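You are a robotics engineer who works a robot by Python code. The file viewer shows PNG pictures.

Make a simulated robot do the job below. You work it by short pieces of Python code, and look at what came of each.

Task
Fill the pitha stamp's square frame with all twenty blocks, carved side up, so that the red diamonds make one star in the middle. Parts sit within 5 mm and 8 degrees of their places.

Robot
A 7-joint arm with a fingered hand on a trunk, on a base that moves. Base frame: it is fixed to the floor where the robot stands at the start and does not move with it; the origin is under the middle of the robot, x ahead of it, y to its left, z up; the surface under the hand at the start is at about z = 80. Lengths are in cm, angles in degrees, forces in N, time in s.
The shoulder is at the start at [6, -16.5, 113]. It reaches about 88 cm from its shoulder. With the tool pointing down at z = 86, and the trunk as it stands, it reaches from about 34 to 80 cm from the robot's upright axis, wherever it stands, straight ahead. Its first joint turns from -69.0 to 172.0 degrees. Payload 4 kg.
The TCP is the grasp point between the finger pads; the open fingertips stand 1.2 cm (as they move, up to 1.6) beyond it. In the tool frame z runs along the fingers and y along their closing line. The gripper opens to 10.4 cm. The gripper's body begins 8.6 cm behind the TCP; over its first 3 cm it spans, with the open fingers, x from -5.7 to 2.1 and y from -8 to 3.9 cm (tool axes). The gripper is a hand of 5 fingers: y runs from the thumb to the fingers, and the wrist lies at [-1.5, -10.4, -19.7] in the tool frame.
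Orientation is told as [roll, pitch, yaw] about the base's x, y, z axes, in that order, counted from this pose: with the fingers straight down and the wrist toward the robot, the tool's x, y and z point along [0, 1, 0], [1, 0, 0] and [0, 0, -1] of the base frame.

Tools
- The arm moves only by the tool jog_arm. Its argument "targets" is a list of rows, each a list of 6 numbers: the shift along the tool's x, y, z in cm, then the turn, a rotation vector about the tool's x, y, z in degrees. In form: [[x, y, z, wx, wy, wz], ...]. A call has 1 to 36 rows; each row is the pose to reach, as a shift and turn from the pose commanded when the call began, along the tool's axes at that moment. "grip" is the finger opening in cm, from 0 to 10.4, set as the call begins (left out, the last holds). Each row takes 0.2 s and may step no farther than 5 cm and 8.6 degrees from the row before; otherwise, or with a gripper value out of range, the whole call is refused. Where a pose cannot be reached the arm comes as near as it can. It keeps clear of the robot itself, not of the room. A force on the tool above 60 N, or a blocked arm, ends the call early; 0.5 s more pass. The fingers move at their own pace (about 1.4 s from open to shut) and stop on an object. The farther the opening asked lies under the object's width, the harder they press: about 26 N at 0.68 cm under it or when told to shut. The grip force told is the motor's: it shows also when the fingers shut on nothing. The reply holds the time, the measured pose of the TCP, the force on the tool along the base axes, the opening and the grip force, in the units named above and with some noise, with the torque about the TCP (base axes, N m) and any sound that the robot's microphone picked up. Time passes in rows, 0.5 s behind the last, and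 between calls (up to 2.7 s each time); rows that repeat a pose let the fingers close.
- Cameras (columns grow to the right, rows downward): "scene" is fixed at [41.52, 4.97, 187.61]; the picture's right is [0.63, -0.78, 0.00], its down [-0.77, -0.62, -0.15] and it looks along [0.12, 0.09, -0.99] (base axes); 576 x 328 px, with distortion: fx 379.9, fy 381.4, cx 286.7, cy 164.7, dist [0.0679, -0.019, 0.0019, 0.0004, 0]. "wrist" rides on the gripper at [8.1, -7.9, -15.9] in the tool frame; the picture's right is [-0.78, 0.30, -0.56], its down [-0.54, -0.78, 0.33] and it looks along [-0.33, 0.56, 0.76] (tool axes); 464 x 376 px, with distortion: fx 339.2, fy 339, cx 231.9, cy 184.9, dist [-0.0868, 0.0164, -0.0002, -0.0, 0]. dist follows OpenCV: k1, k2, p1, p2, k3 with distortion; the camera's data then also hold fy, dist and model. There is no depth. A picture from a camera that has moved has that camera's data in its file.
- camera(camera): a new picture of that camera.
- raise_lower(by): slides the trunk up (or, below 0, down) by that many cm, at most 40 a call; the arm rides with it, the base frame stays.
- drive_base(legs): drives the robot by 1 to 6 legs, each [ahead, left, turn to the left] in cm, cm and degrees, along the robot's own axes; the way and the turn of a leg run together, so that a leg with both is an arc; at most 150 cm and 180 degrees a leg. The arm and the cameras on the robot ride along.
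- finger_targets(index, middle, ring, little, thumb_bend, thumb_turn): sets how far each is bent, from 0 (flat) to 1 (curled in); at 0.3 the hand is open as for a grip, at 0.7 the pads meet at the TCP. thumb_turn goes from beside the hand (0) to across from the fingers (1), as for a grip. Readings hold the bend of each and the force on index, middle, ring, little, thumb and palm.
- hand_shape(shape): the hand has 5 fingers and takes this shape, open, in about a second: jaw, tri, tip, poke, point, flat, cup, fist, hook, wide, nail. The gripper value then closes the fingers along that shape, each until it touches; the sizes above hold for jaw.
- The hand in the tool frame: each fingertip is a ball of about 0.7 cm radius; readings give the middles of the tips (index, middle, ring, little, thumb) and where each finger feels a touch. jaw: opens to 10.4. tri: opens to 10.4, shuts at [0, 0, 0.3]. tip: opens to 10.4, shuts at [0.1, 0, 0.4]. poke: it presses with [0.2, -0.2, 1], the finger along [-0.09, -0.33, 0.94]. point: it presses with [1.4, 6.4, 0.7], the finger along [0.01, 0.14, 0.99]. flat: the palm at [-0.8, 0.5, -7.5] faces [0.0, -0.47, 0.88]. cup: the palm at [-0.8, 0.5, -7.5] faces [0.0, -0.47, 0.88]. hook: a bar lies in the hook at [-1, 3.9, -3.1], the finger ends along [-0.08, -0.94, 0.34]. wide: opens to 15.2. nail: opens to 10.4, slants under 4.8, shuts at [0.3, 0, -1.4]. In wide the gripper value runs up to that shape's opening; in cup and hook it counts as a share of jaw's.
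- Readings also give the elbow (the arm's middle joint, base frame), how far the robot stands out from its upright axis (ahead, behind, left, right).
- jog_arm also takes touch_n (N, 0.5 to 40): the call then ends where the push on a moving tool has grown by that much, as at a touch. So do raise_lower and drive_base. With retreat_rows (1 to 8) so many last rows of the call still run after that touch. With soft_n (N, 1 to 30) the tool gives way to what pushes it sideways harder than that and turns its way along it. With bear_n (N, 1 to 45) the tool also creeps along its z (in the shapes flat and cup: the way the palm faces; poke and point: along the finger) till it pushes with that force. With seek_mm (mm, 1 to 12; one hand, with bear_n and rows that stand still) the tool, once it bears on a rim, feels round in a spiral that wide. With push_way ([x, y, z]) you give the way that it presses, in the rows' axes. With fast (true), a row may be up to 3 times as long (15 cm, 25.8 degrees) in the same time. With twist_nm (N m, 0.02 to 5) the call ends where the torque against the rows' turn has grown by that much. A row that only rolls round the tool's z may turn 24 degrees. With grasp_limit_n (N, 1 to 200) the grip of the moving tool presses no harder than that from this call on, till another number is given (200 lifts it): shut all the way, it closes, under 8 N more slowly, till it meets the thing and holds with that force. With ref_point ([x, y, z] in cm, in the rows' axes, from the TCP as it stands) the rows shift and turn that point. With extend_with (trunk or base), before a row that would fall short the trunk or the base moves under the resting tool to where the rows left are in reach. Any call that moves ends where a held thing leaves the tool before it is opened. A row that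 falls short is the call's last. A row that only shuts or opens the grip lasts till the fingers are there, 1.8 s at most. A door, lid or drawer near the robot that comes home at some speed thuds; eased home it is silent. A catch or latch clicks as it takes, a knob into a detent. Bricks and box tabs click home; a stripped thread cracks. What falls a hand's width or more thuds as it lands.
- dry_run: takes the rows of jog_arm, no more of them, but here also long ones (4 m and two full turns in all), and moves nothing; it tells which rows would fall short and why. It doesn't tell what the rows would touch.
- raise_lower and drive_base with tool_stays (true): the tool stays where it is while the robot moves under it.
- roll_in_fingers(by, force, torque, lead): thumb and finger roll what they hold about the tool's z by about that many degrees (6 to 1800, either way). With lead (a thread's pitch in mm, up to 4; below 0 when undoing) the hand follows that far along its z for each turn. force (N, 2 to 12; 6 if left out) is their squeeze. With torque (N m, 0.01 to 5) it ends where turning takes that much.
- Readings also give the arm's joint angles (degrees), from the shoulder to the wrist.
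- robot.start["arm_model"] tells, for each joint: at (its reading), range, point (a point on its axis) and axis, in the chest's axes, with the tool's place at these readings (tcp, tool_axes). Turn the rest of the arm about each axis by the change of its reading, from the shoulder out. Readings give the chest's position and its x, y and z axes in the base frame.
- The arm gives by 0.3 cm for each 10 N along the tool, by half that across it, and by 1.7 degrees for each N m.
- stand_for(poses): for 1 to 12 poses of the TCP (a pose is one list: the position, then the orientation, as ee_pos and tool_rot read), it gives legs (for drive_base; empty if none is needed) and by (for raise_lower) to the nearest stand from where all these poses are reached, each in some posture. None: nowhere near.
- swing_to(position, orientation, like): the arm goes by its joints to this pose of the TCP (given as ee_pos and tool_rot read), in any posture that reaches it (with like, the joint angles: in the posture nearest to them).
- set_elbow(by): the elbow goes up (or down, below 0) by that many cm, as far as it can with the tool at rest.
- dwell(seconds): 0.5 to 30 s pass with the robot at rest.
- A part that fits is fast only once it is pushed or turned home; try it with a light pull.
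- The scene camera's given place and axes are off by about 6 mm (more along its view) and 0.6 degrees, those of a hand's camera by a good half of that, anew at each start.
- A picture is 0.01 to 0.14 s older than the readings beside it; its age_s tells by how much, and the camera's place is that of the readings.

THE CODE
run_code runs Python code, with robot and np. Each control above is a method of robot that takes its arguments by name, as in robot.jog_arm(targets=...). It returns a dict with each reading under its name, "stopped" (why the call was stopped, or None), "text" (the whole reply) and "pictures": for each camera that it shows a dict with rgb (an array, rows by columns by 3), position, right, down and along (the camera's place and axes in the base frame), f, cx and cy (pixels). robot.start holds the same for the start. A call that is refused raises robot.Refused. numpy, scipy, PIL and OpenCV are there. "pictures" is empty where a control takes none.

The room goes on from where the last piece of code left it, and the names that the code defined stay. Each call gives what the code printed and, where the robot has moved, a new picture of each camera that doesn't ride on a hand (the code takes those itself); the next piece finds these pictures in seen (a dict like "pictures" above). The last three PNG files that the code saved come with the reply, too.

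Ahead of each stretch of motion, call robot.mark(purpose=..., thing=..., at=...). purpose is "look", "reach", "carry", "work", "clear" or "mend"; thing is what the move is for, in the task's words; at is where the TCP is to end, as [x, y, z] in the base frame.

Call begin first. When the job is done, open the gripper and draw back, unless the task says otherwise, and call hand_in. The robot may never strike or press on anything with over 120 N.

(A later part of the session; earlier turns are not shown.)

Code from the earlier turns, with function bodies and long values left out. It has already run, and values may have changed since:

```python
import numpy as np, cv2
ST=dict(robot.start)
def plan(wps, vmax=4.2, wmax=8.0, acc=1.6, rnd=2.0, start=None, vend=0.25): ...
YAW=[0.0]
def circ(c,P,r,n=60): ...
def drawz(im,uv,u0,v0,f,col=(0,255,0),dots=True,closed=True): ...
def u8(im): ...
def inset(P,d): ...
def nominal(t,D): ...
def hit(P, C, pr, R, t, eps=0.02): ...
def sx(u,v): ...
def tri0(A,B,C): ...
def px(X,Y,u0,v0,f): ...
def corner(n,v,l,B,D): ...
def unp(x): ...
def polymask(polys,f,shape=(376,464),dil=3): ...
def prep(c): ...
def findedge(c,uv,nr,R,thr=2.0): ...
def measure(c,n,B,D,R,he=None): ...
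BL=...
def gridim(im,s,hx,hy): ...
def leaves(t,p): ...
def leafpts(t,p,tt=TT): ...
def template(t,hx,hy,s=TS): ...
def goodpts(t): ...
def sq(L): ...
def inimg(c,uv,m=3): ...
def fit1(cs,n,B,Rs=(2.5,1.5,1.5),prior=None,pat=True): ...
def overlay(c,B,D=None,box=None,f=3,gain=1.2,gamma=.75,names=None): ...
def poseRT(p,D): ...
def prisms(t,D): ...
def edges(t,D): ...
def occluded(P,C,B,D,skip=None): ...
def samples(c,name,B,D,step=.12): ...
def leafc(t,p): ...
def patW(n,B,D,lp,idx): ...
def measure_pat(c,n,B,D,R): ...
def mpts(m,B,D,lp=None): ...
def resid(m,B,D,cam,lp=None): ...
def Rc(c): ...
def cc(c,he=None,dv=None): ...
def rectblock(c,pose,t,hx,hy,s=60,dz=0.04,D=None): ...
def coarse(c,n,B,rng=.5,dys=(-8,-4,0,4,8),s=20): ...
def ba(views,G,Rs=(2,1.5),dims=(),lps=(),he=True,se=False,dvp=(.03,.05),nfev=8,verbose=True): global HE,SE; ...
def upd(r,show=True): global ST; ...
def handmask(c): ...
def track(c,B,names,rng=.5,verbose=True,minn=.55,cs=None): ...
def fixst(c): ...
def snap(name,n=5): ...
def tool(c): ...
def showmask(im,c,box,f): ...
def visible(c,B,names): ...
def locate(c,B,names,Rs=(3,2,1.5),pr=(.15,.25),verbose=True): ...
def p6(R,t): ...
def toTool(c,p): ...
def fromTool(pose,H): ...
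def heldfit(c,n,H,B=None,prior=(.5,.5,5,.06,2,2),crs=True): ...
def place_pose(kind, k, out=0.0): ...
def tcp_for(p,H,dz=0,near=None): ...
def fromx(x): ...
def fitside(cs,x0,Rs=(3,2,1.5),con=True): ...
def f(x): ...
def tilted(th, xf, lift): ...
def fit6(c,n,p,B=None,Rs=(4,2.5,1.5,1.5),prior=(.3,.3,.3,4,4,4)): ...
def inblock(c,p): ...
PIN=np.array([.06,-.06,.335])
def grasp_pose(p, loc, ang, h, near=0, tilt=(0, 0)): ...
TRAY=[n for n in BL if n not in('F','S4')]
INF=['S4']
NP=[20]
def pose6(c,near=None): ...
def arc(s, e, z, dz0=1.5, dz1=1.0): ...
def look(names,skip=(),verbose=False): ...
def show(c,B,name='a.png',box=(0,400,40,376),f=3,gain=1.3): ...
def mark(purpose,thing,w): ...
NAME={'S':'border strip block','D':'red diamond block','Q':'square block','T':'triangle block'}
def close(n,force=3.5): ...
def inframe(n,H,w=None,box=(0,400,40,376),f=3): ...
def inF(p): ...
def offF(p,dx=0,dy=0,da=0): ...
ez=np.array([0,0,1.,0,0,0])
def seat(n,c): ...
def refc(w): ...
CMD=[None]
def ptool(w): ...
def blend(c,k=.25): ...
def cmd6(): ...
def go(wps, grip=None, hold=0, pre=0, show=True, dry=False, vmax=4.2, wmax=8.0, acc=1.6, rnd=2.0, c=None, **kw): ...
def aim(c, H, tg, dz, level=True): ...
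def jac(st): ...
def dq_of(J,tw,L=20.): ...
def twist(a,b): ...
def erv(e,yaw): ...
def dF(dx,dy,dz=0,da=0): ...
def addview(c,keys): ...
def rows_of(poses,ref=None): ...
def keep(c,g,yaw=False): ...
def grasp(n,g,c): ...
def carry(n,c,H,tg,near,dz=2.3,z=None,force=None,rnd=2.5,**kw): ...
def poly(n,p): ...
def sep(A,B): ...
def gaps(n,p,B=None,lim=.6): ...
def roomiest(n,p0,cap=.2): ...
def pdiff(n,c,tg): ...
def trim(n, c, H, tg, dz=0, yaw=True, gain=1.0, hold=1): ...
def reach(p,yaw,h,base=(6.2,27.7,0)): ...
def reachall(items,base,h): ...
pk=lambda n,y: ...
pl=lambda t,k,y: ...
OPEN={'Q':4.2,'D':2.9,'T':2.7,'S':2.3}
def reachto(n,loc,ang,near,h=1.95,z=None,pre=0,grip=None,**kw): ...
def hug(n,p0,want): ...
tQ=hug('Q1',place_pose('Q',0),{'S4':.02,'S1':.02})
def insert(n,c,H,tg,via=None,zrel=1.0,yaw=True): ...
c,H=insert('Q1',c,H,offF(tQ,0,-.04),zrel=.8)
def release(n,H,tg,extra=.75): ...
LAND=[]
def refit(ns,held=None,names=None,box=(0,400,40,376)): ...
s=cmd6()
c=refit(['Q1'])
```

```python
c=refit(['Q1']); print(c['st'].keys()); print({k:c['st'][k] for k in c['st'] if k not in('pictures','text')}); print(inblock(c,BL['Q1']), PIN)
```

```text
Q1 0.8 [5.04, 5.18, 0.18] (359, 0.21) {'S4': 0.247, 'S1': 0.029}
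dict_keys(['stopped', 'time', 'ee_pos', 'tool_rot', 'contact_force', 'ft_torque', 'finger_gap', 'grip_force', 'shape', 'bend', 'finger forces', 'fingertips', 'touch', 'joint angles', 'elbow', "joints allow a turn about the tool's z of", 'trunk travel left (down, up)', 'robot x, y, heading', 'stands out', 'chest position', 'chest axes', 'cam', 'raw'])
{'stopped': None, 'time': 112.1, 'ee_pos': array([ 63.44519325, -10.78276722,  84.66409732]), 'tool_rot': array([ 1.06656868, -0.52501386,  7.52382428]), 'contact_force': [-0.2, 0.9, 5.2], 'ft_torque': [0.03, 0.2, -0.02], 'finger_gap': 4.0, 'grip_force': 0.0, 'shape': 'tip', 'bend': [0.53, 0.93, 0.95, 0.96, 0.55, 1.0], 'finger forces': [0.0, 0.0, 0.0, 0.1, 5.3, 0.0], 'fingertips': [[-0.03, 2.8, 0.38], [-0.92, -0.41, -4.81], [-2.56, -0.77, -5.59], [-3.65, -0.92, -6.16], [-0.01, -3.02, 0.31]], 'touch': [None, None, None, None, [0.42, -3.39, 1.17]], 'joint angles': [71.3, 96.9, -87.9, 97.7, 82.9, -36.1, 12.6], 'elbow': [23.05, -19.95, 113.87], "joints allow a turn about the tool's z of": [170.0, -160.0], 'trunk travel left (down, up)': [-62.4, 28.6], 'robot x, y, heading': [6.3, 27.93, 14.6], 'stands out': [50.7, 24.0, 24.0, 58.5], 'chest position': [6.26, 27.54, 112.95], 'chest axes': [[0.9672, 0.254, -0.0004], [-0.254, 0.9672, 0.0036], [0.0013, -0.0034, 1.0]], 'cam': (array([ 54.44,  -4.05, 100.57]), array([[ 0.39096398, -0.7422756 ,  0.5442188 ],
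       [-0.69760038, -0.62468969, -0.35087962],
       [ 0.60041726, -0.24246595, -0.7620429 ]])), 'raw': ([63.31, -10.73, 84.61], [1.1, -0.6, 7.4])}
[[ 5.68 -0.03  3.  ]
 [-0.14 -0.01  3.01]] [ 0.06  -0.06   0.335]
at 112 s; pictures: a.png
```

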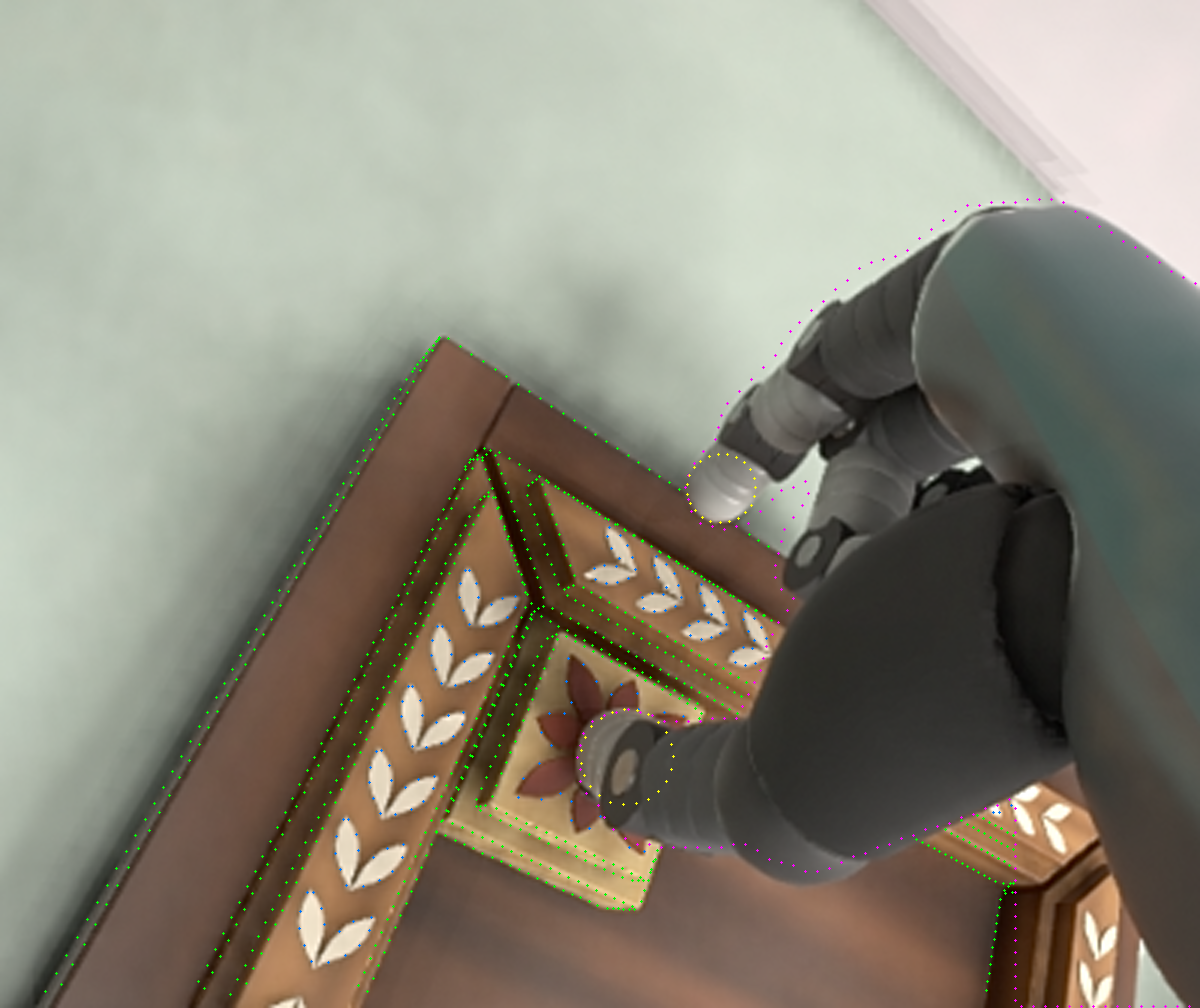

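```python
g=grasp_pose(BL['Q2'],[0,0],0,1.95,near=7,tilt=(0,-.7)); s=cmd6(); O=plan(arc(s,g+ez*1.5,87.0),4.2,8,1.6,2.5,start=s); print((O-s).round(2))
print({k:BL[k].round(2).tolist() for k in BL})
```

```text
[[ 2.000e-02  8.000e-02  1.080e+00 -0.000e+00  0.000e+00  0.000e+00]
 [ 5.800e-01  1.880e+00  2.520e+00 -4.000e-02  0.000e+00  7.000e-02]
 [ 1.770e+00  5.690e+00  2.550e+00 -1.200e-01  1.000e-02  2.100e-01]
 [ 3.010e+00  9.660e+00  2.550e+00 -2.000e-01  2.000e-02  3.600e-01]
 [ 4.240e+00  1.364e+01  2.550e+00 -2.900e-01  3.000e-02  5.100e-01]
 [ 5.480e+00  1.761e+01  2.550e+00 -3.700e-01  3.000e-02  6.500e-01]
 [ 6.710e+00  2.158e+01  2.550e+00 -4.600e-01  4.000e-02  8.000e-01]
 [ 7.950e+00  2.555e+01  2.550e+00 -5.400e-01  5.000e-02  9.500e-01]
 [ 9.190e+00  2.952e+01  2.550e+00 -6.300e-01  6.000e-02  1.090e+00]
 [ 1.042e+01  3.349e+01  2.550e+00 -7.100e-01  6.000e-02  1.240e+00]
 [ 1.166e+01  3.747e+01  2.550e+00 -7.900e-01  7.000e-02  1.390e+00]
 [ 1.284e+01  4.126e+01  2.510e+00 -8.700e-01  8.000e-02  1.530e+00]
 [ 1.337e+01  4.297e+01  1.030e+00 -9.100e-01  8.000e-02  1.590e+00]
 [ 1.339e+01  4.304e+01 -0.000e+00 -9.100e-01  8.000e-02  1.590e+00]]
{'D1': [76.3, 41.15, 29.76], 'D2': [67.85, 33.38, 45.32], 'D3': [59.44, 33.4, 45.76], 'D4': [59.42, 25.59, 32.91], 'D5': [59.39, 17.79, 25.53], 'D6': [67.82, 17.76, 24.77], 'D7': [76.23, 17.73, 35.09], 'D8': [38.88, 24.83, -50.91], 'Q1': [60.59, -11.12, 7.65], 'Q2': [76.86, 32.26, 9.17], 'Q3': [84.6, 25.52, 34.74], 'Q4': [84.61, 17.73, 35.82], 'T1': [38.29, 39.78, 60.89], 'T2': [38.48, 33.5, -133.19], 'T3': [38.57, 18.11, -65.76], 'T4': [84.7, 33.33, -138.94], 'S1': [55.11, -8.57, 97.47], 'S2': [47.92, -18.15, -172.58], 'S3': [57.35, -25.3, -82.75], 'S4': [64.69, -15.87, 7.48], 'F': [56.26, -16.92, 7.47]}
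at 112 s; pictures: none, as the robot has not moved
```

```python
c,g=reachto('Q2',[0,0],0,7)
print(g, pose6(c))
```

```text
14 every row is in reach
t 115.3 pos [76.92, 32.21, 84.66] rot [0.1, -0.7, 9.2] F [-0.1, 0.7, 0.1] gap 3.89 gf 0.0 ff [0.0, 0.0] tips [[-0.03, 2.8, 0.38], [-0.14, -2.85, 0.24]] touch None cam [  8.22  -7.95 -15.65] stop None 
   rows 15 q [77.9, 35.8, -85.1, 80.0, 49.0, -63.2, 58.4] elbow [47.89, 2.68, 106.94] chest z 112.65 []
loc ['D1', 'D2', 'Q2', 'T4'] dv [ 0.11  0.01  0.03  0.19 -0.14  0.07] n 1282 med 0.2
Q2 0.89 [76.91 32.25  9.17] d [ 0.04 -0.01 -0.  ] (406, 0.11)
arm err [ 0.06  0.04  0.09  0.21 -0.26  0.  ]
[76.97391589 32.20403859 82.94912191  0.         -0.7         9.16698089] [76.98651954 32.25122442 84.53612952  0.20856751 -0.95985951  9.17437643]
at 115 s; pictures: scene, a.png
```

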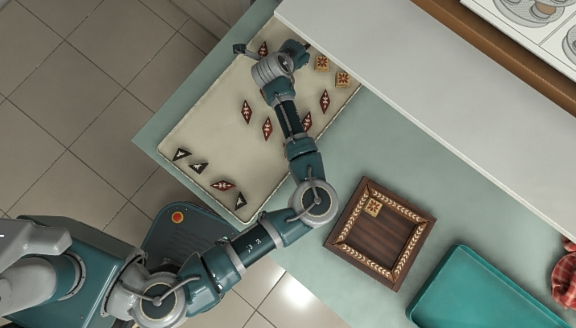

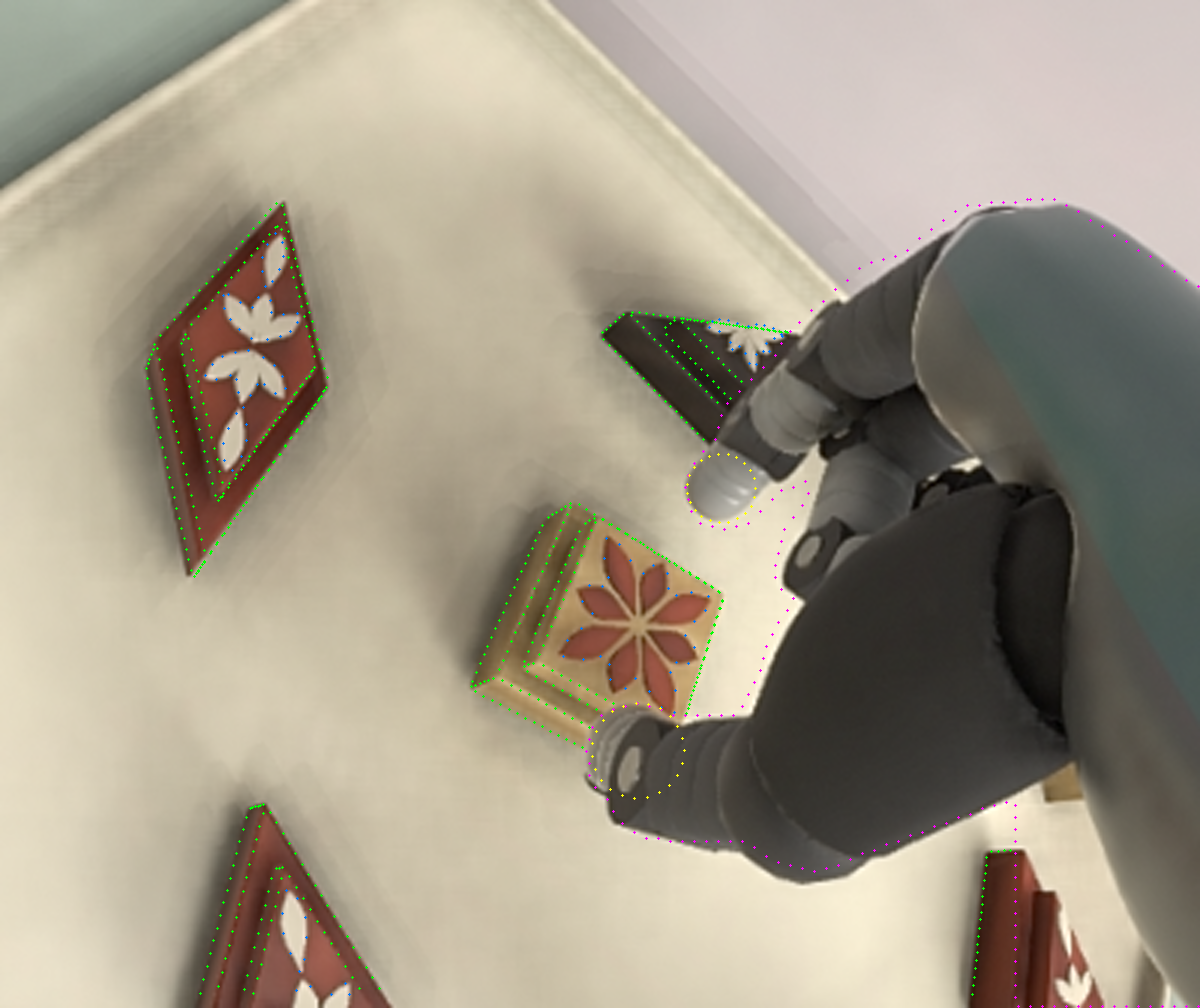

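```python
c=grasp('Q2',g,c); c,H=close('Q2',2.8)
```

```text
before closing [[2.99, 0.03, 1.95], [-2.66, -0.08, 2.01]] ff [0.1, 0.0] err [ 0.11  0.14  0.01 -0.08  0.14  0.05]
t 117.5 pos [76.95, 32.47, 82.97] rot [0.1, -0.8, 9.2] F [0.2, 0.0, 0.7] gap 2.75 gf 3.5 ff [4.4, 4.1] tips [[-0.07, 2.14, 0.33], [-0.01, -2.4, 0.28]] touch [[0.0, 1.7, 0.47], None, None, None, [-0.08, -1.82, 0.37]] cam [  7.99  -7.81 -15.78] stop None 
Q2 0.82 [76.97 32.25  9.25] d [ 0.06 -0.    0.09] (326, 0.14)
fit6 Q2 [ 0.01 -0.02 -0.01 -0.51 -0.26 -0.04] 330 0.13
tips in block [[2.26, -0.02, 2.03], [-2.28, 0.04, 2.03]] H [-0.071 -0.148  2.331]
at 118 s; pictures: scene, a.png
```

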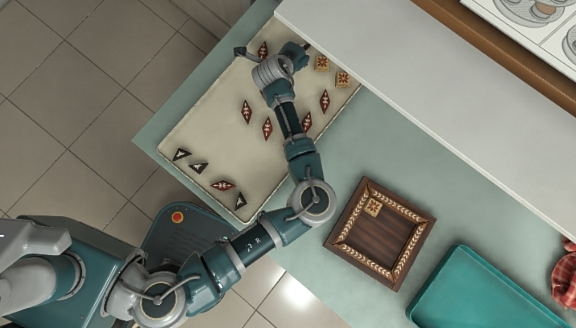

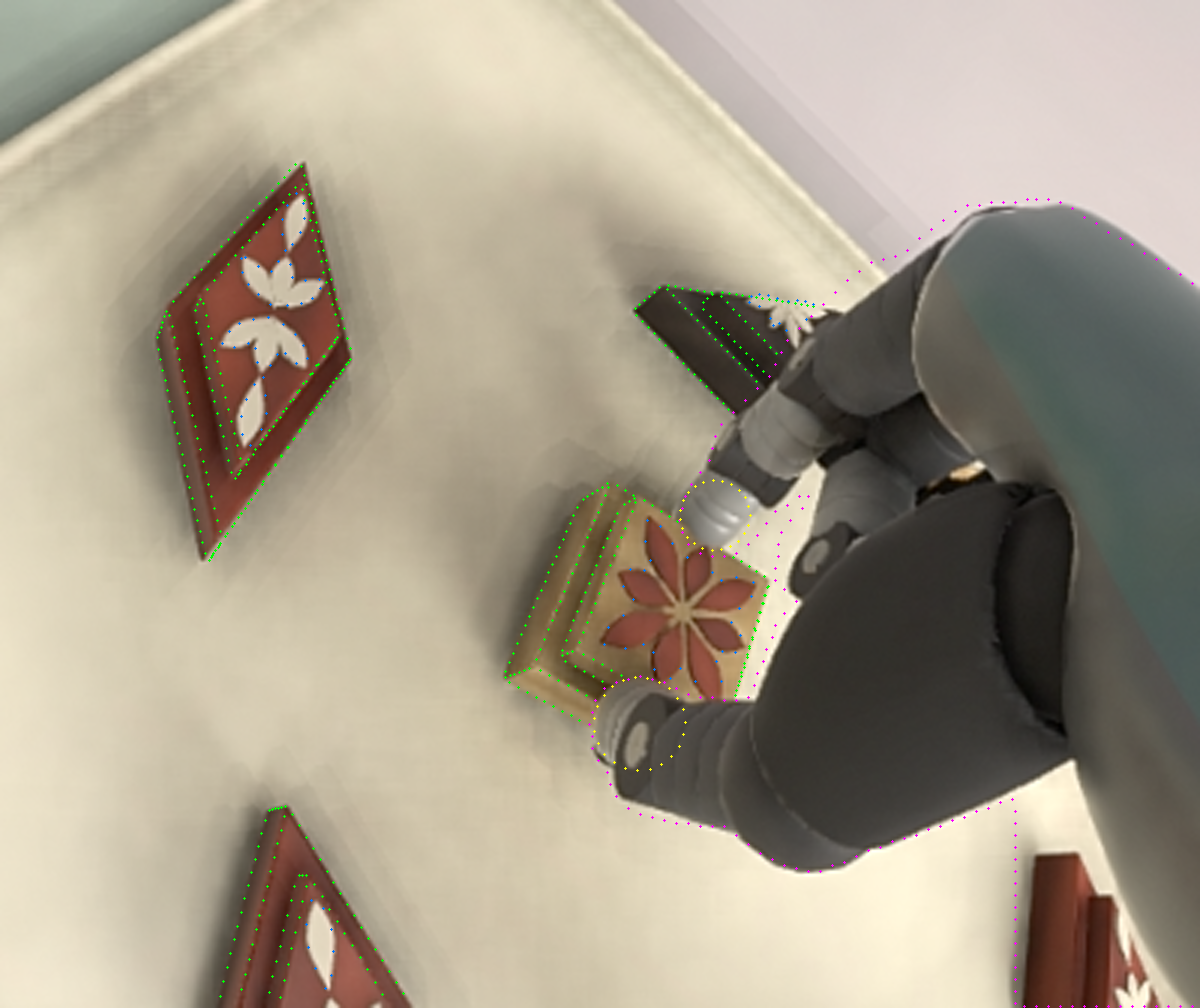

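```python
tg=hug('Q2',place_pose('Q',3)+[0,0,-270],{'S4':.05,'S3':.05}); print(tg,inF(tg),gaps('Q2',tg))
c,H=carry('Q2',c,H,offF(tg,-.2,.2),7,dz=2.35,z=87.0); print(pdiff('Q2',c,tg),gaps('Q2',c['B']['Q2']))
```

```text
[ 62.13964022 -21.40661359   7.47230626] [5.24, -5.22, -0.0, 0.0, 0.0, 0.0] {'S4': 0.05, 'S3': 0.05}
t 121.9 pos [61.98, -21.23, 86.02] rot [0.6, -0.5, 7.6] F [-1.2, -0.4, -0.8] gap 2.63 gf 2.5 ff [4.0, 3.9] tips [[0.0, 2.15, 0.44], [-0.01, -2.33, 0.33]] touch [[0.02, 1.58, 0.46], None, None, None, [0.0, -1.84, 0.48]] cam [  8.18  -7.86 -15.66] stop None 
   rows 18 q [72.2, 100.7, -88.5, 83.9, 106.0, -37.7, -16.7] elbow [20.83, -20.34, 114.37] chest z 112.94 []
loc ['F', 'S4', 'S1', 'S3', 'Q1'] dv [-0.03  0.06 -0.01 -0.1  -0.02  0.05] n 1598 med 0.16
fit6 Q2 [-0.03 -0.03  0.04 -0.1   0.3  -0.51] 328 0.2
score 0.83 pose [5.02, -4.93, -0.29, 2.34, -0.2, 0.31] tips [[2.3, 0.04, 1.89], [-2.18, -0.01, 1.93]] slip [ 0.027 -0.032 -0.038] [ 0.3 -0.1  0.5]
arm err [-0.    0.06 -0.05 -0.13 -0.01  0.23]
[ 0.25777506 -0.25321499  0.28912858] {'S4': 0.265, 'S3': 0.339}
at 122 s; pictures: scene, a.png
```

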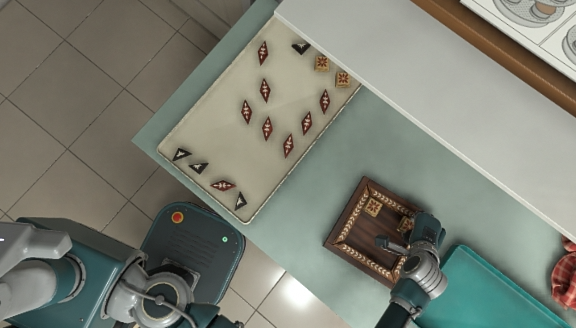

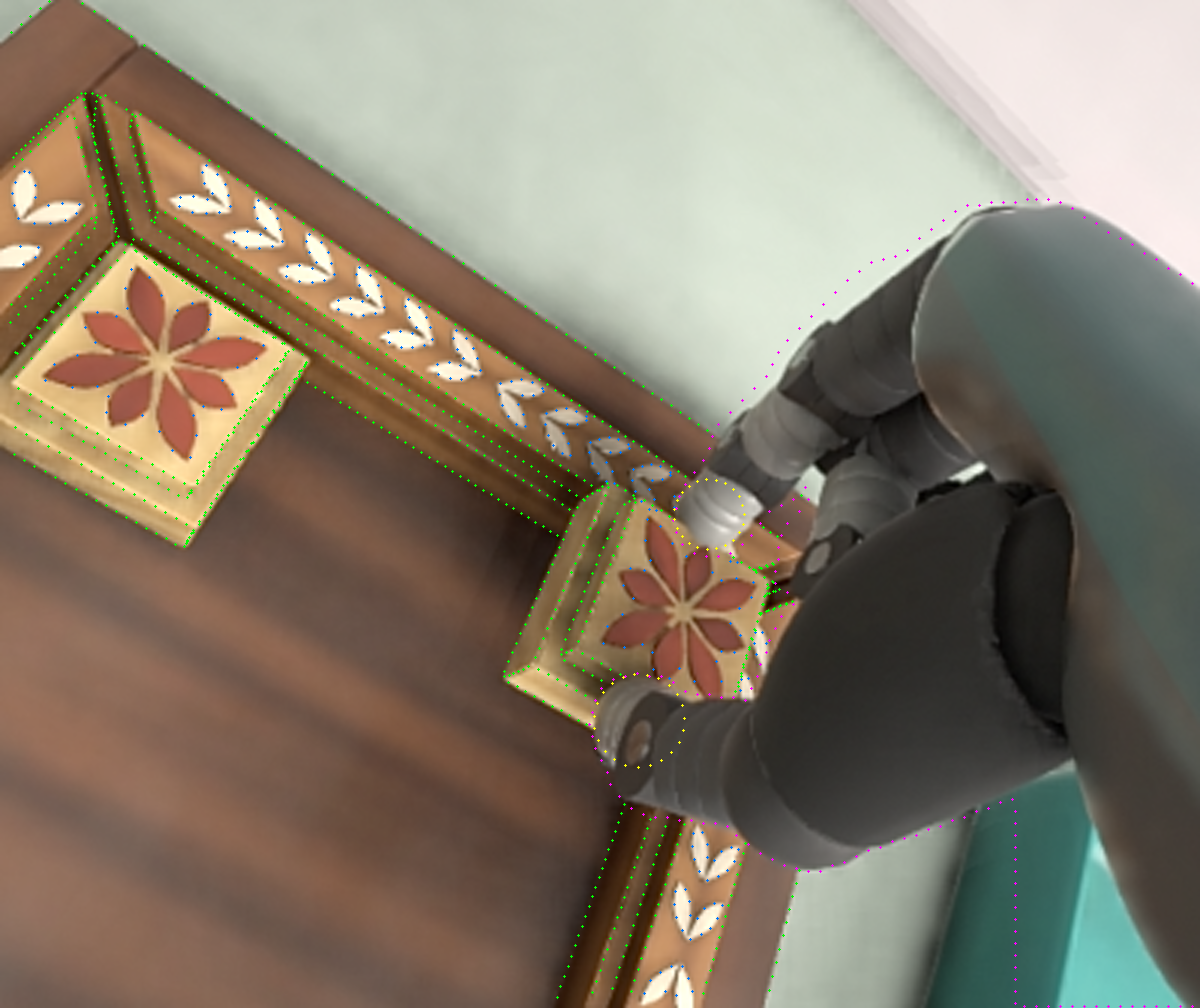

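```python
c,H=insert('Q2',c,H,tg,offF(tg,-.15,.18),zrel=1.05)
```

```text
t 123.0 F [-0.3, 0.0, -0.2] ff [3.9, 4.2] gap 2.63 touch [[-0.04, 1.56, 0.56], [-0.03, -1.79, 0.42]]
loc ['F', 'S4', 'S1', 'S3', 'Q1'] dv [ 0.08  0.04 -0.09 -0.1  -0.16 -0.02] n 1539 med 0.17
fit6 Q2 [ 0.02 -0.02  0.04  0.25  0.02  0.05] 328 0.17
score 0.83 pose [5.19, -5.14, -0.25, 1.11, -0.02, 0.35] tips [[2.34, 0.03, 1.86], [-2.24, 0.03, 1.9]] slip [ 0.03  -0.032 -0.04 ] [-0.   0.2 -0. ]
arm err [-0.02  0.05  0.02 -0.07  0.05 -0.01]
gaps {'S4': 0.09, 'S3': 0.139} off [ 0.06 -0.07  0.25]
at 123 s; pictures: scene, a.png
```

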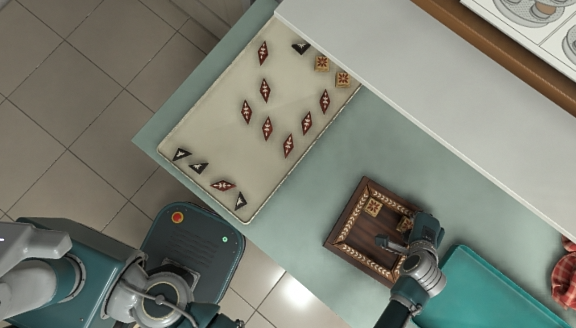

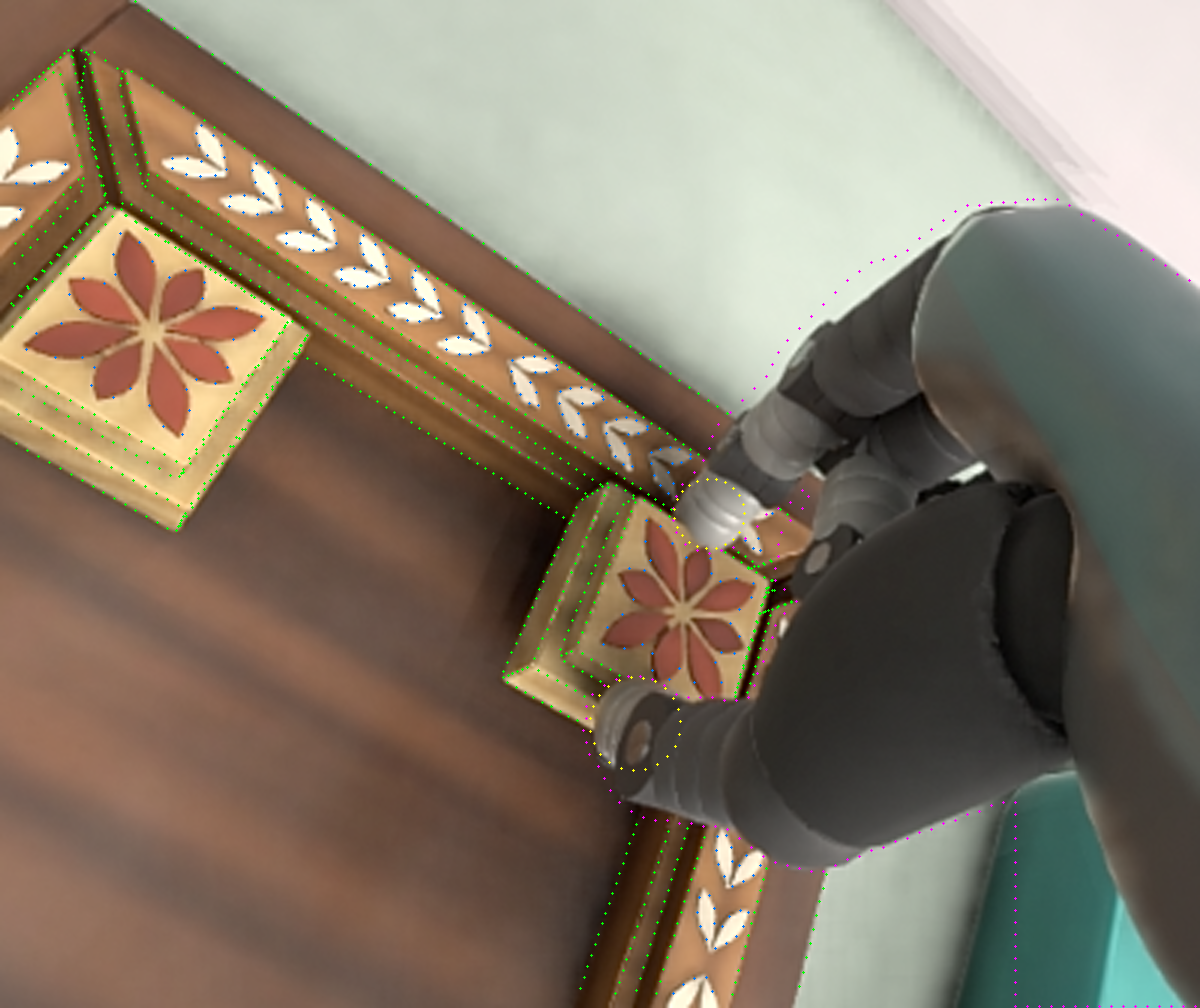

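```python
mark('clear',NAME['Q'],cmd6()); c=release('Q2',H,tg,extra=.2); print(ST['finger_gap'],ST['fingertips'])
```

```text
fit6 Q2 [-0.03  0.01  0.09 -0.62 -0.58  0.03] 381 0.11
t 124.3 landed 0.85 [5.21, -5.16, 0.1, 0.0, 0.0, 0.0] (378, 0.17) 6dof [5.18, -5.14, 0.13, 0.09, -0.69, -0.49] gaps {'S4': 0.084, 'S3': 0.109} ff [0.0, 0.0] []
3.31 [[0.05, 2.53, 0.53], [-0.93, -0.41, -4.88], [-2.49, -0.73, -5.57], [-3.63, -0.76, -6.33], [-0.03, -2.56, 0.27]]
at 124 s; pictures: scene, a.png
```

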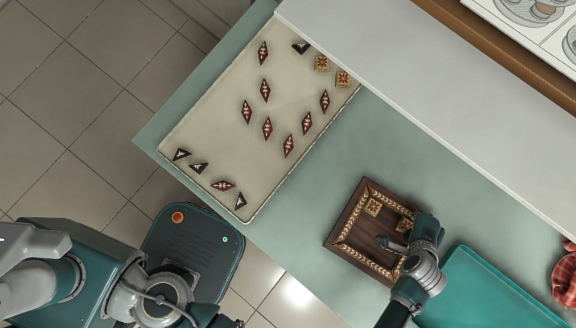

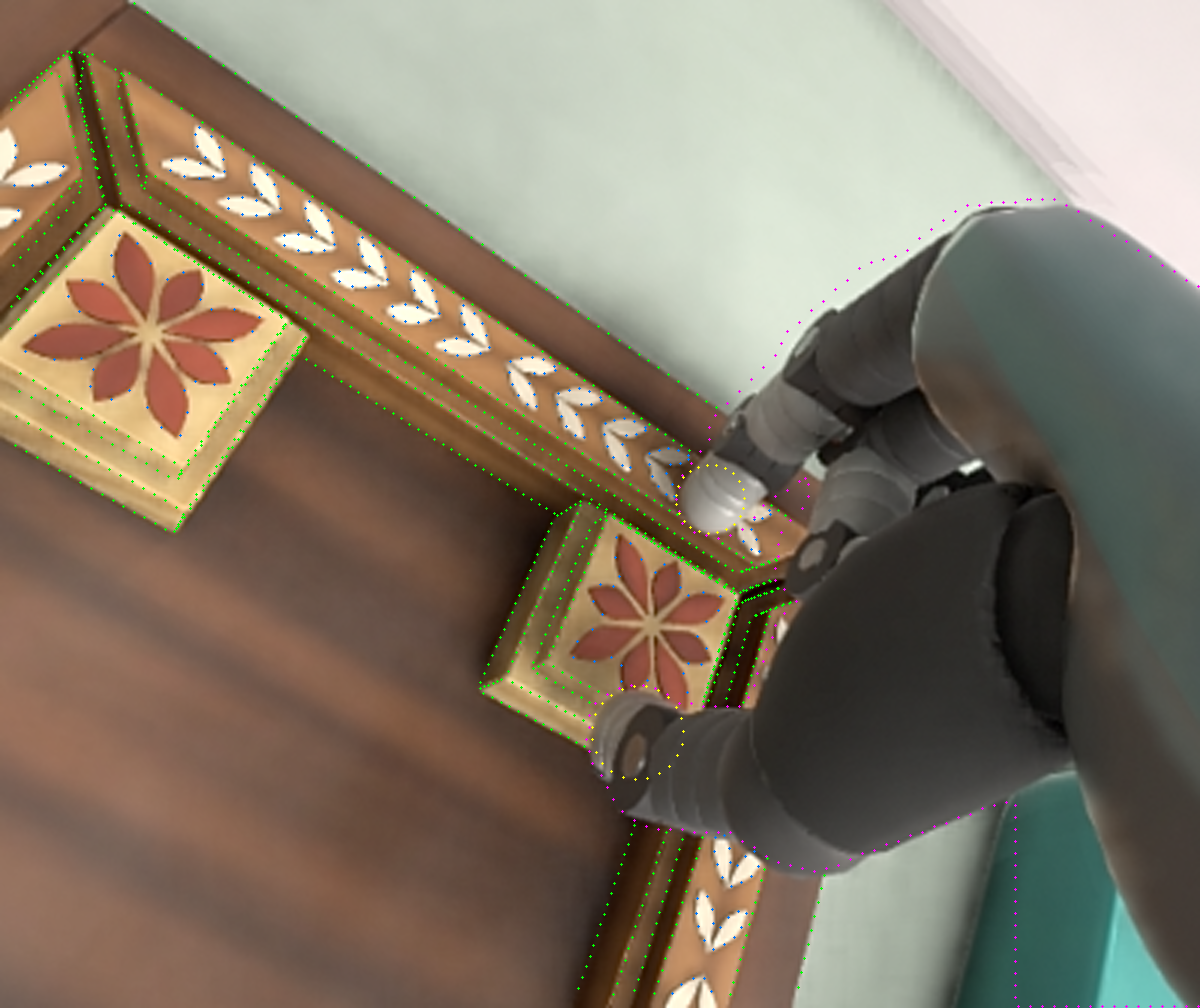

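```python
c,g=reachto('Q4',[0,0],0,35)
print(g, pose6(c))
```

```text
14 every row is in reach
t 128.3 pos [84.55, 17.92, 84.39] rot [0.2, -0.5, 35.4] F [0.1, 0.2, -0.4] gap 4.13 gf 0.1 ff [0.0, 0.0] tips [[-0.04, 2.77, 0.41], [-0.08, -2.86, 0.35]] touch None cam [  8.09  -7.87 -15.66] stop None 
   rows 15 q [77.9, 42.3, -82.0, 52.3, 92.0, -47.6, -14.9] elbow [46.89, -0.49, 107.62] chest z 112.86 []
loc ['D7', 'Q3', 'Q4', 'T4'] dv [0.11 0.04 0.06 0.17 0.01 0.08] n 1542 med 0.15
Q4 0.89 [84.61 17.73 35.98] d [0.01 0.   0.16] (389, 0.09)
arm err [ 0.07  0.2  -0.15  0.18  0.09 -0.29]
[84.69287252 17.71215916 82.94912191  0.         -0.7        35.97917522] [84.75142632 17.90926672 84.30392216  0.18019305 -0.61385732 35.53450773]
at 128 s; pictures: scene, a.png
```

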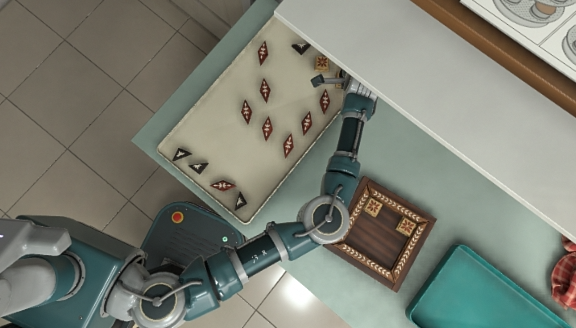

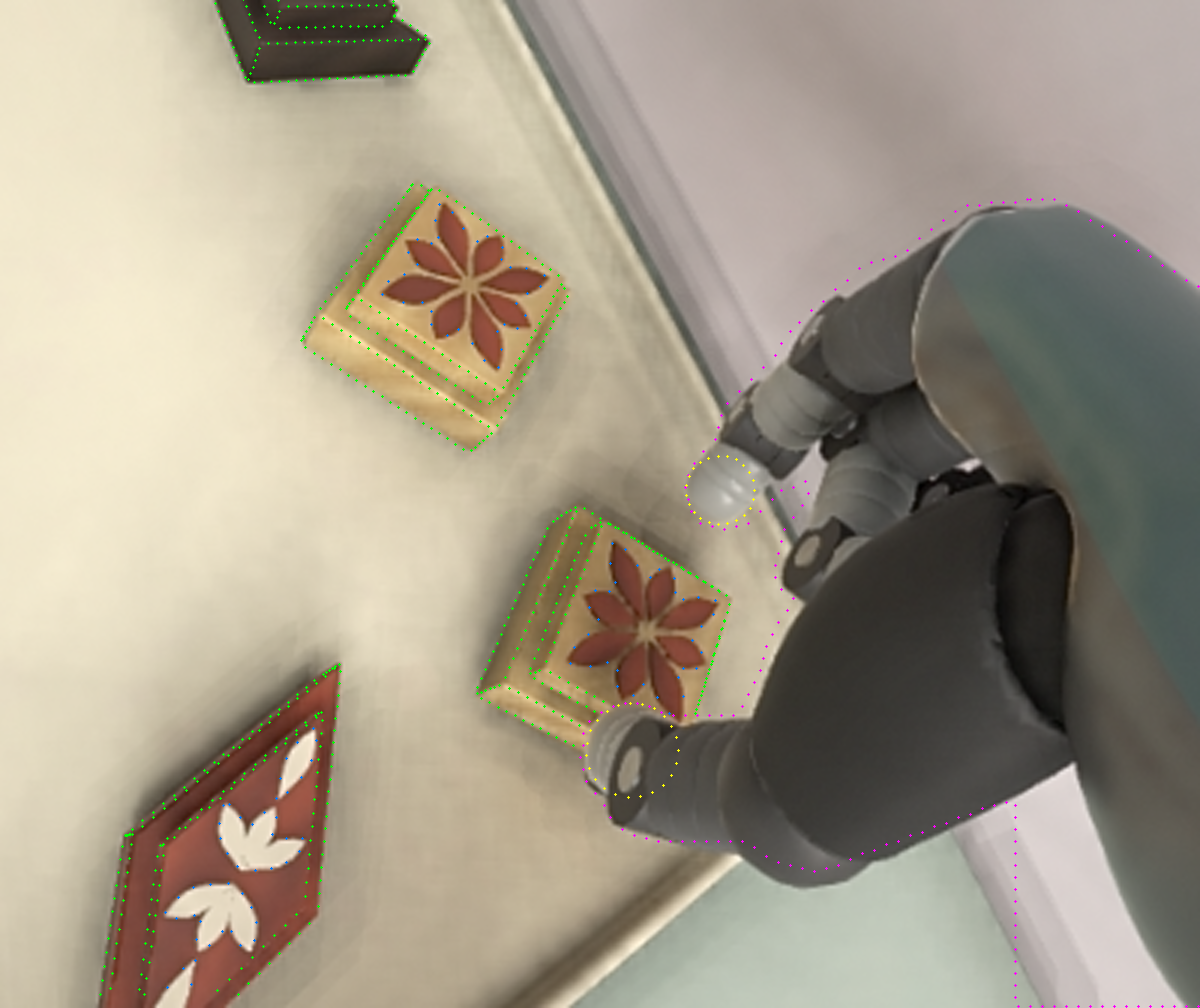

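```python
c=grasp('Q4',g,c); c,H=close('Q4',2.8)
tg=hug('Q4',place_pose('Q',2)+[0,0,-180],{'S2':.05,'S3':.05}); print(tg,inF(tg),gaps('Q4',tg))
go(arc(cmd6(),tcp_for(tg,H,1.0,7),87.0),dry=True,rnd=2.5)
```

```text
before closing [[2.98, -0.15, 2.03], [-2.65, -0.15, 2.03]] ff [0.1, 0.0] err [ 0.14  0.07  0.12 -0.04  0.07  0.01]
t 130.3 pos [84.76, 17.74, 83.1] rot [0.2, -0.5, 35.4] F [0.8, -0.3, -0.4] gap 2.91 gf 3.3 ff [3.2, 3.1] tips [[0.0, 2.31, 0.42], [0.0, -2.26, 0.28]] touch [[0.07, 1.77, 0.46], None, None, None, [0.01, -1.64, 0.35]] cam [  8.18  -7.88 -15.81] stop None 
Q4 0.87 [84.82 17.85 35.6 ] d [ 0.21  0.12 -0.38] (333, 0.15)
fit6 Q4 [ 0.02 -0.01 -0.01 -0.17 -0.54 -0.02] 335 0.13
tips in block [[2.28, -0.06, 2.0], [-2.29, -0.06, 2.12]] H [0.035 0.016 2.413]
[ 51.79256571 -22.72269508   7.47230626] [-5.19, -5.18, -0.0, 0.0, 0.0, 0.0] {'S3': 0.05, 'S2': 0.05}
16 every row is in reach
at 130 s; pictures: scene, a.png
```

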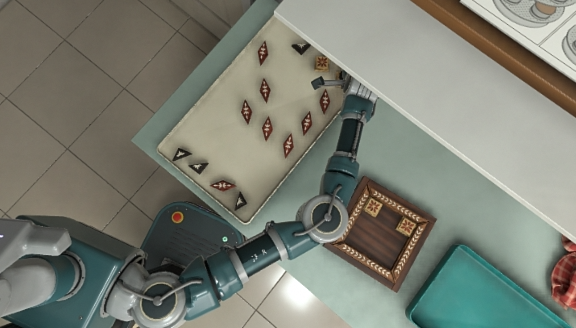

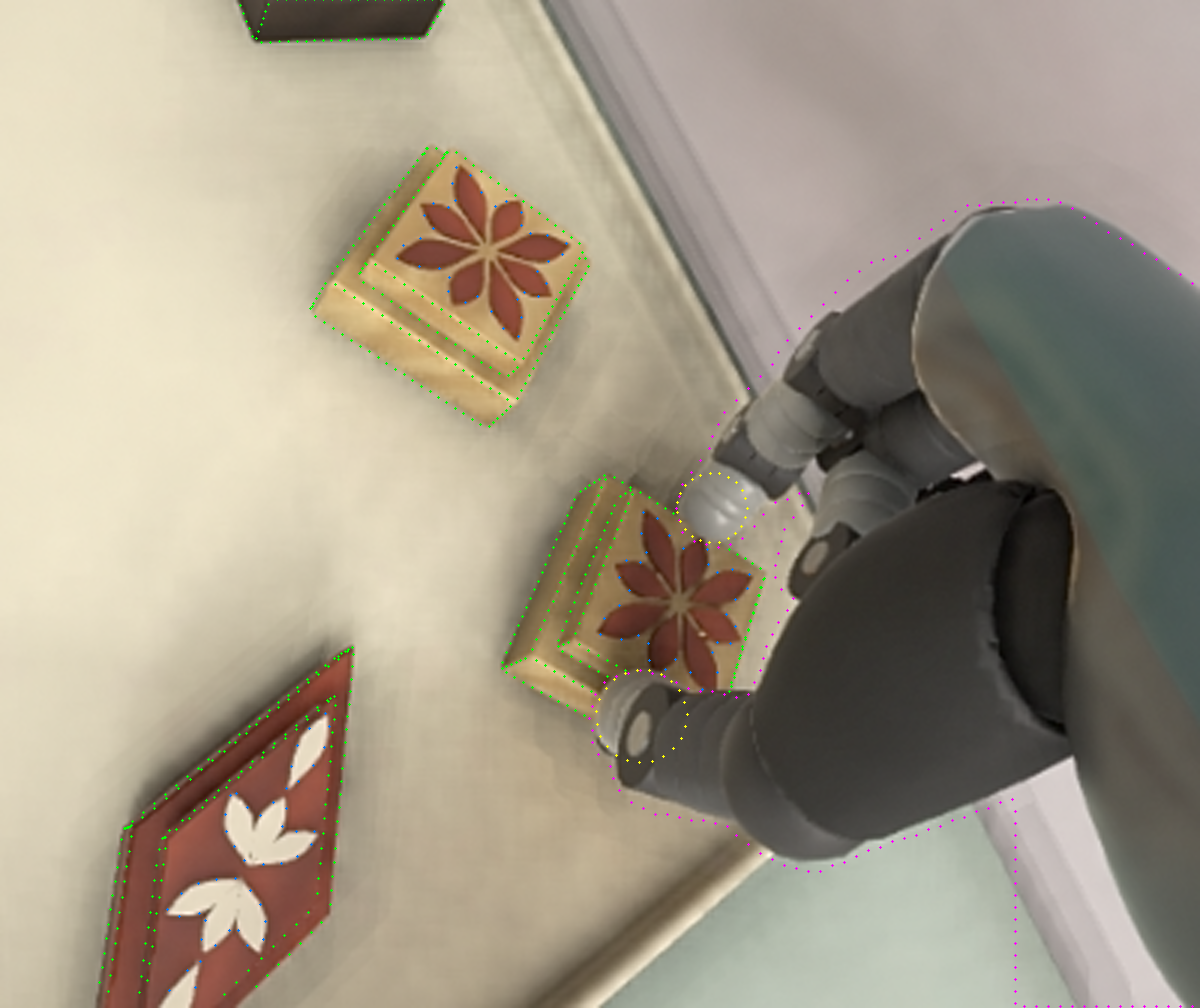

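```python
c,H=carry('Q4',c,H,offF(tg,.2,.2),7,dz=2.35,z=87.0); print(pdiff('Q4',c,tg),gaps('Q4',c['B']['Q4']))
```

```text
t 134.7 pos [52.0, -22.53, 86.07] rot [0.7, -0.4, 7.4] F [-1.1, -0.9, -1.2] gap 2.89 gf 3.2 ff [3.0, 3.0] tips [[0.0, 2.31, 0.42], [0.0, -2.26, 0.28]] touch [[0.03, 1.78, 0.36], None, None, None, [-0.02, -1.58, 0.41]] cam [  8.15  -7.77 -15.74] stop None 
   rows 17 q [76.8, 116.2, -95.6, 96.7, 108.2, -36.3, -21.8] elbow [11.45, -20.25, 115.72] chest z 112.87 []
loc ['F', 'S4', 'S1', 'S3', 'S2', 'Q1', 'Q2'] dv [ 0.06 -0.11 -0.    0.1  -0.15  0.14] n 3371 med 0.19
fit6 Q4 [ 0.04 -0.02 -0.03  0.06  0.31 -0.29] 337 0.16
score 0.8 pose [-4.79, -5.07, -0.13, 2.28, 0.24, 0.21] tips [[2.28, -0.01, 2.05], [-2.29, -0.04, 2.14]] slip [-0.026 -0.011  0.029] [0.3 0.1 0.3]
arm err [ 0.21 -0.05 -0.04  0.14 -0.09  0.16]
[-0.38079568 -0.15531591  0.12953332] {'S3': 0.162, 'S2': 0.446}
at 135 s; pictures: scene, a.png
```

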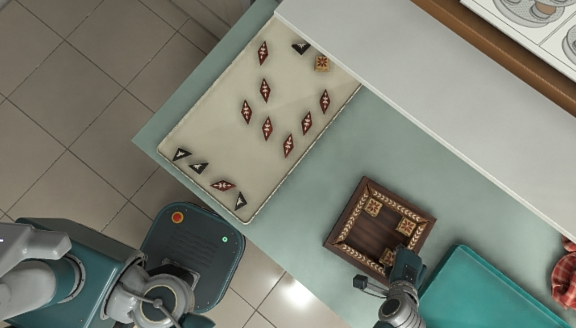

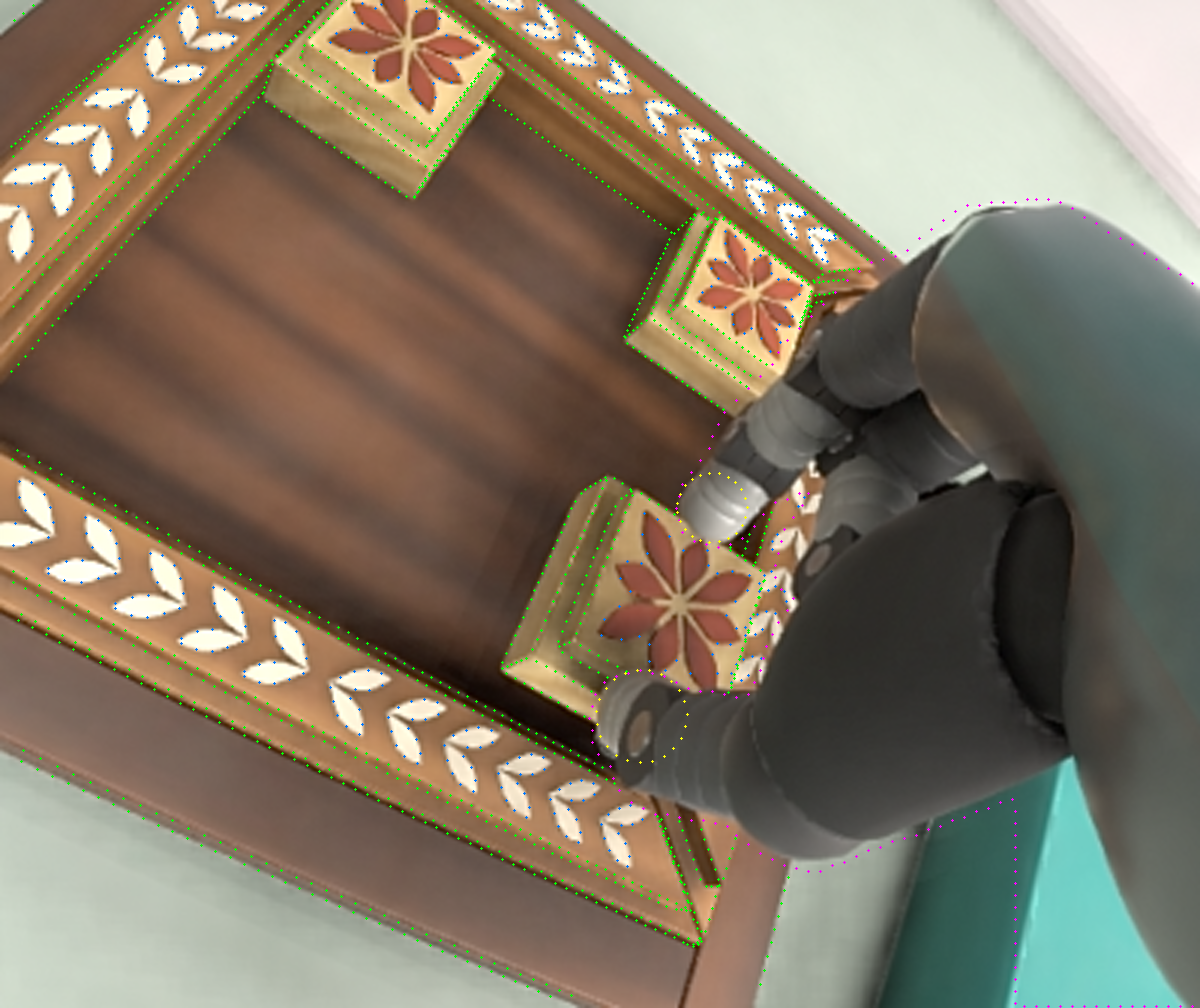

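```python
c,H=insert('Q4',c,H,tg,offF(tg,.18,.13),zrel=.97)
```

```text
t 136.5 F [1.8, 0.5, -0.2] ff [4.0, 2.5] gap 2.87 touch [[-0.03, 1.81, 0.41], [-0.03, -1.49, 0.4]]
loc ['F', 'S4', 'S1', 'S3', 'S2', 'Q1', 'Q2'] dv [ 0.08 -0.1  -0.12  0.01 -0.08  0.09] n 3130 med 0.19
fit6 Q4 [ 0.02  0.01  0.06 -0.25 -1.69  0.09] 328 0.13
score 0.82 pose [-5.23, -5.13, -0.04, 1.09, -0.27, -1.44] tips [[2.27, -0.04, 1.92], [-2.08, -0.12, 2.11]] slip [ 0.006  0.075 -0.058] [-1.6 -0.5 -0.1]
arm err [-0.12  0.03  0.06 -0.05 -0.01 -0.01]
gaps {'S3': 0.101, 'S2': 0.014} off [ 0.05 -0.04  0.04]
at 137 s; pictures: scene, a.png
```

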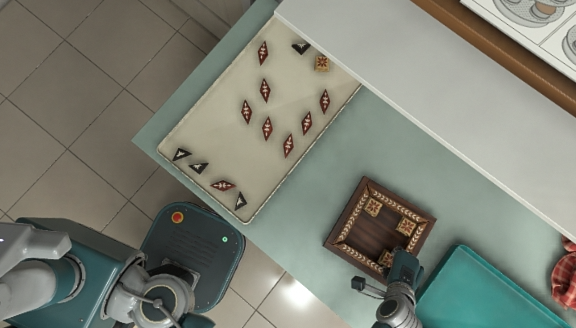

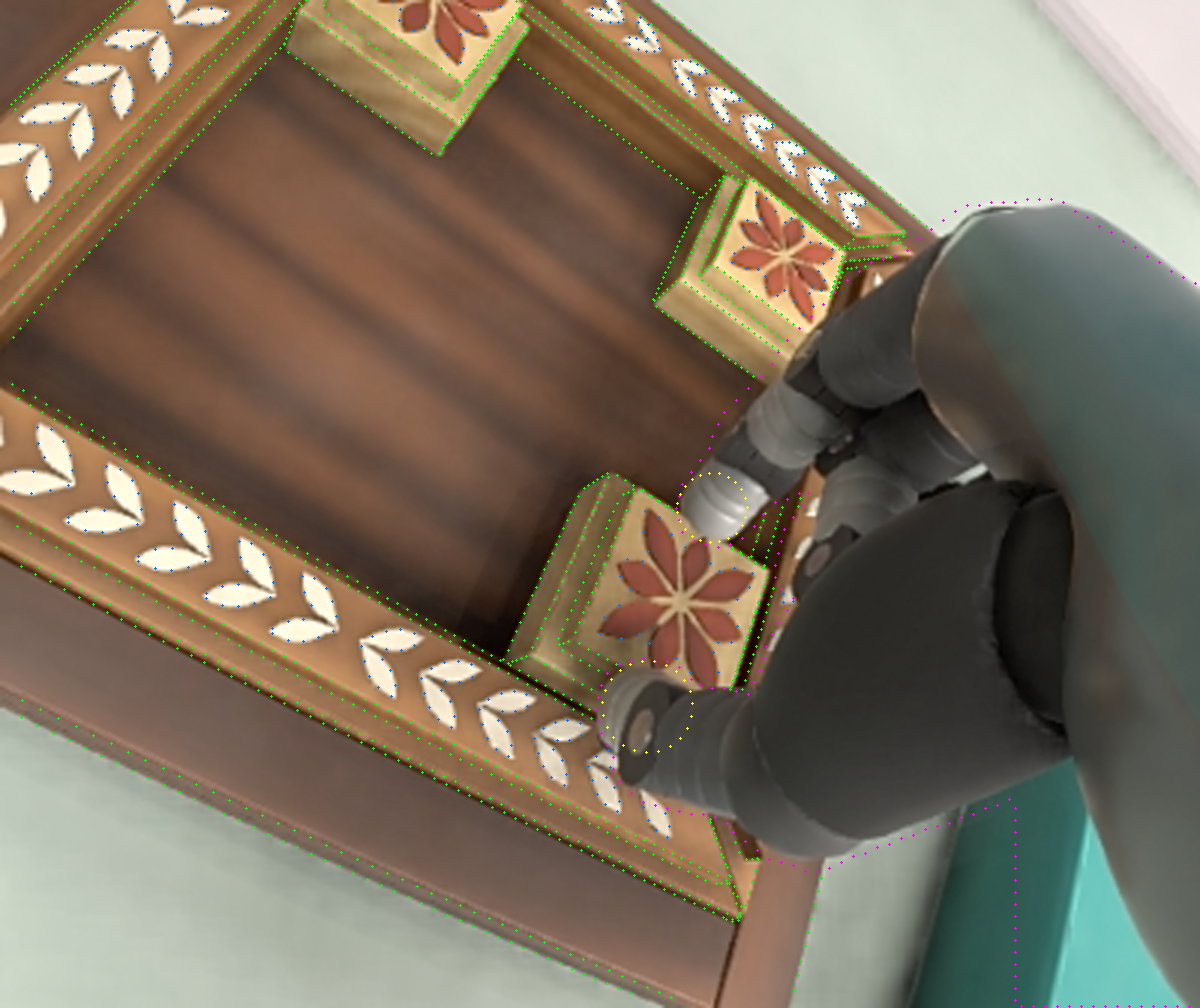

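```python
mark('clear',NAME['Q'],cmd6()); c=release('Q4',H,tg,extra=.2); print(ST['finger_gap'],ST['fingertips'])
```

```text
fit6 Q4 [ 0.01  0.    0.02 -0.17 -0.62  0.01] 385 0.12
t 137.8 landed 0.87 [-5.05, -5.07, -1.27, 0.0, 0.0, 0.0] (350, 0.16) 6dof [-5.04, -5.07, -1.25, 0.02, -0.24, -0.6] gaps {'S3': 0.129, 'S2': 0.15} ff [0.0, 0.0] []
3.45 [[-0.07, 2.47, 0.44], [-0.96, -0.45, -4.89], [-2.5, -0.63, -5.6], [-3.72, -0.88, -6.29], [0.0, -2.63, 0.3]]
at 138 s; pictures: scene, a.png
```

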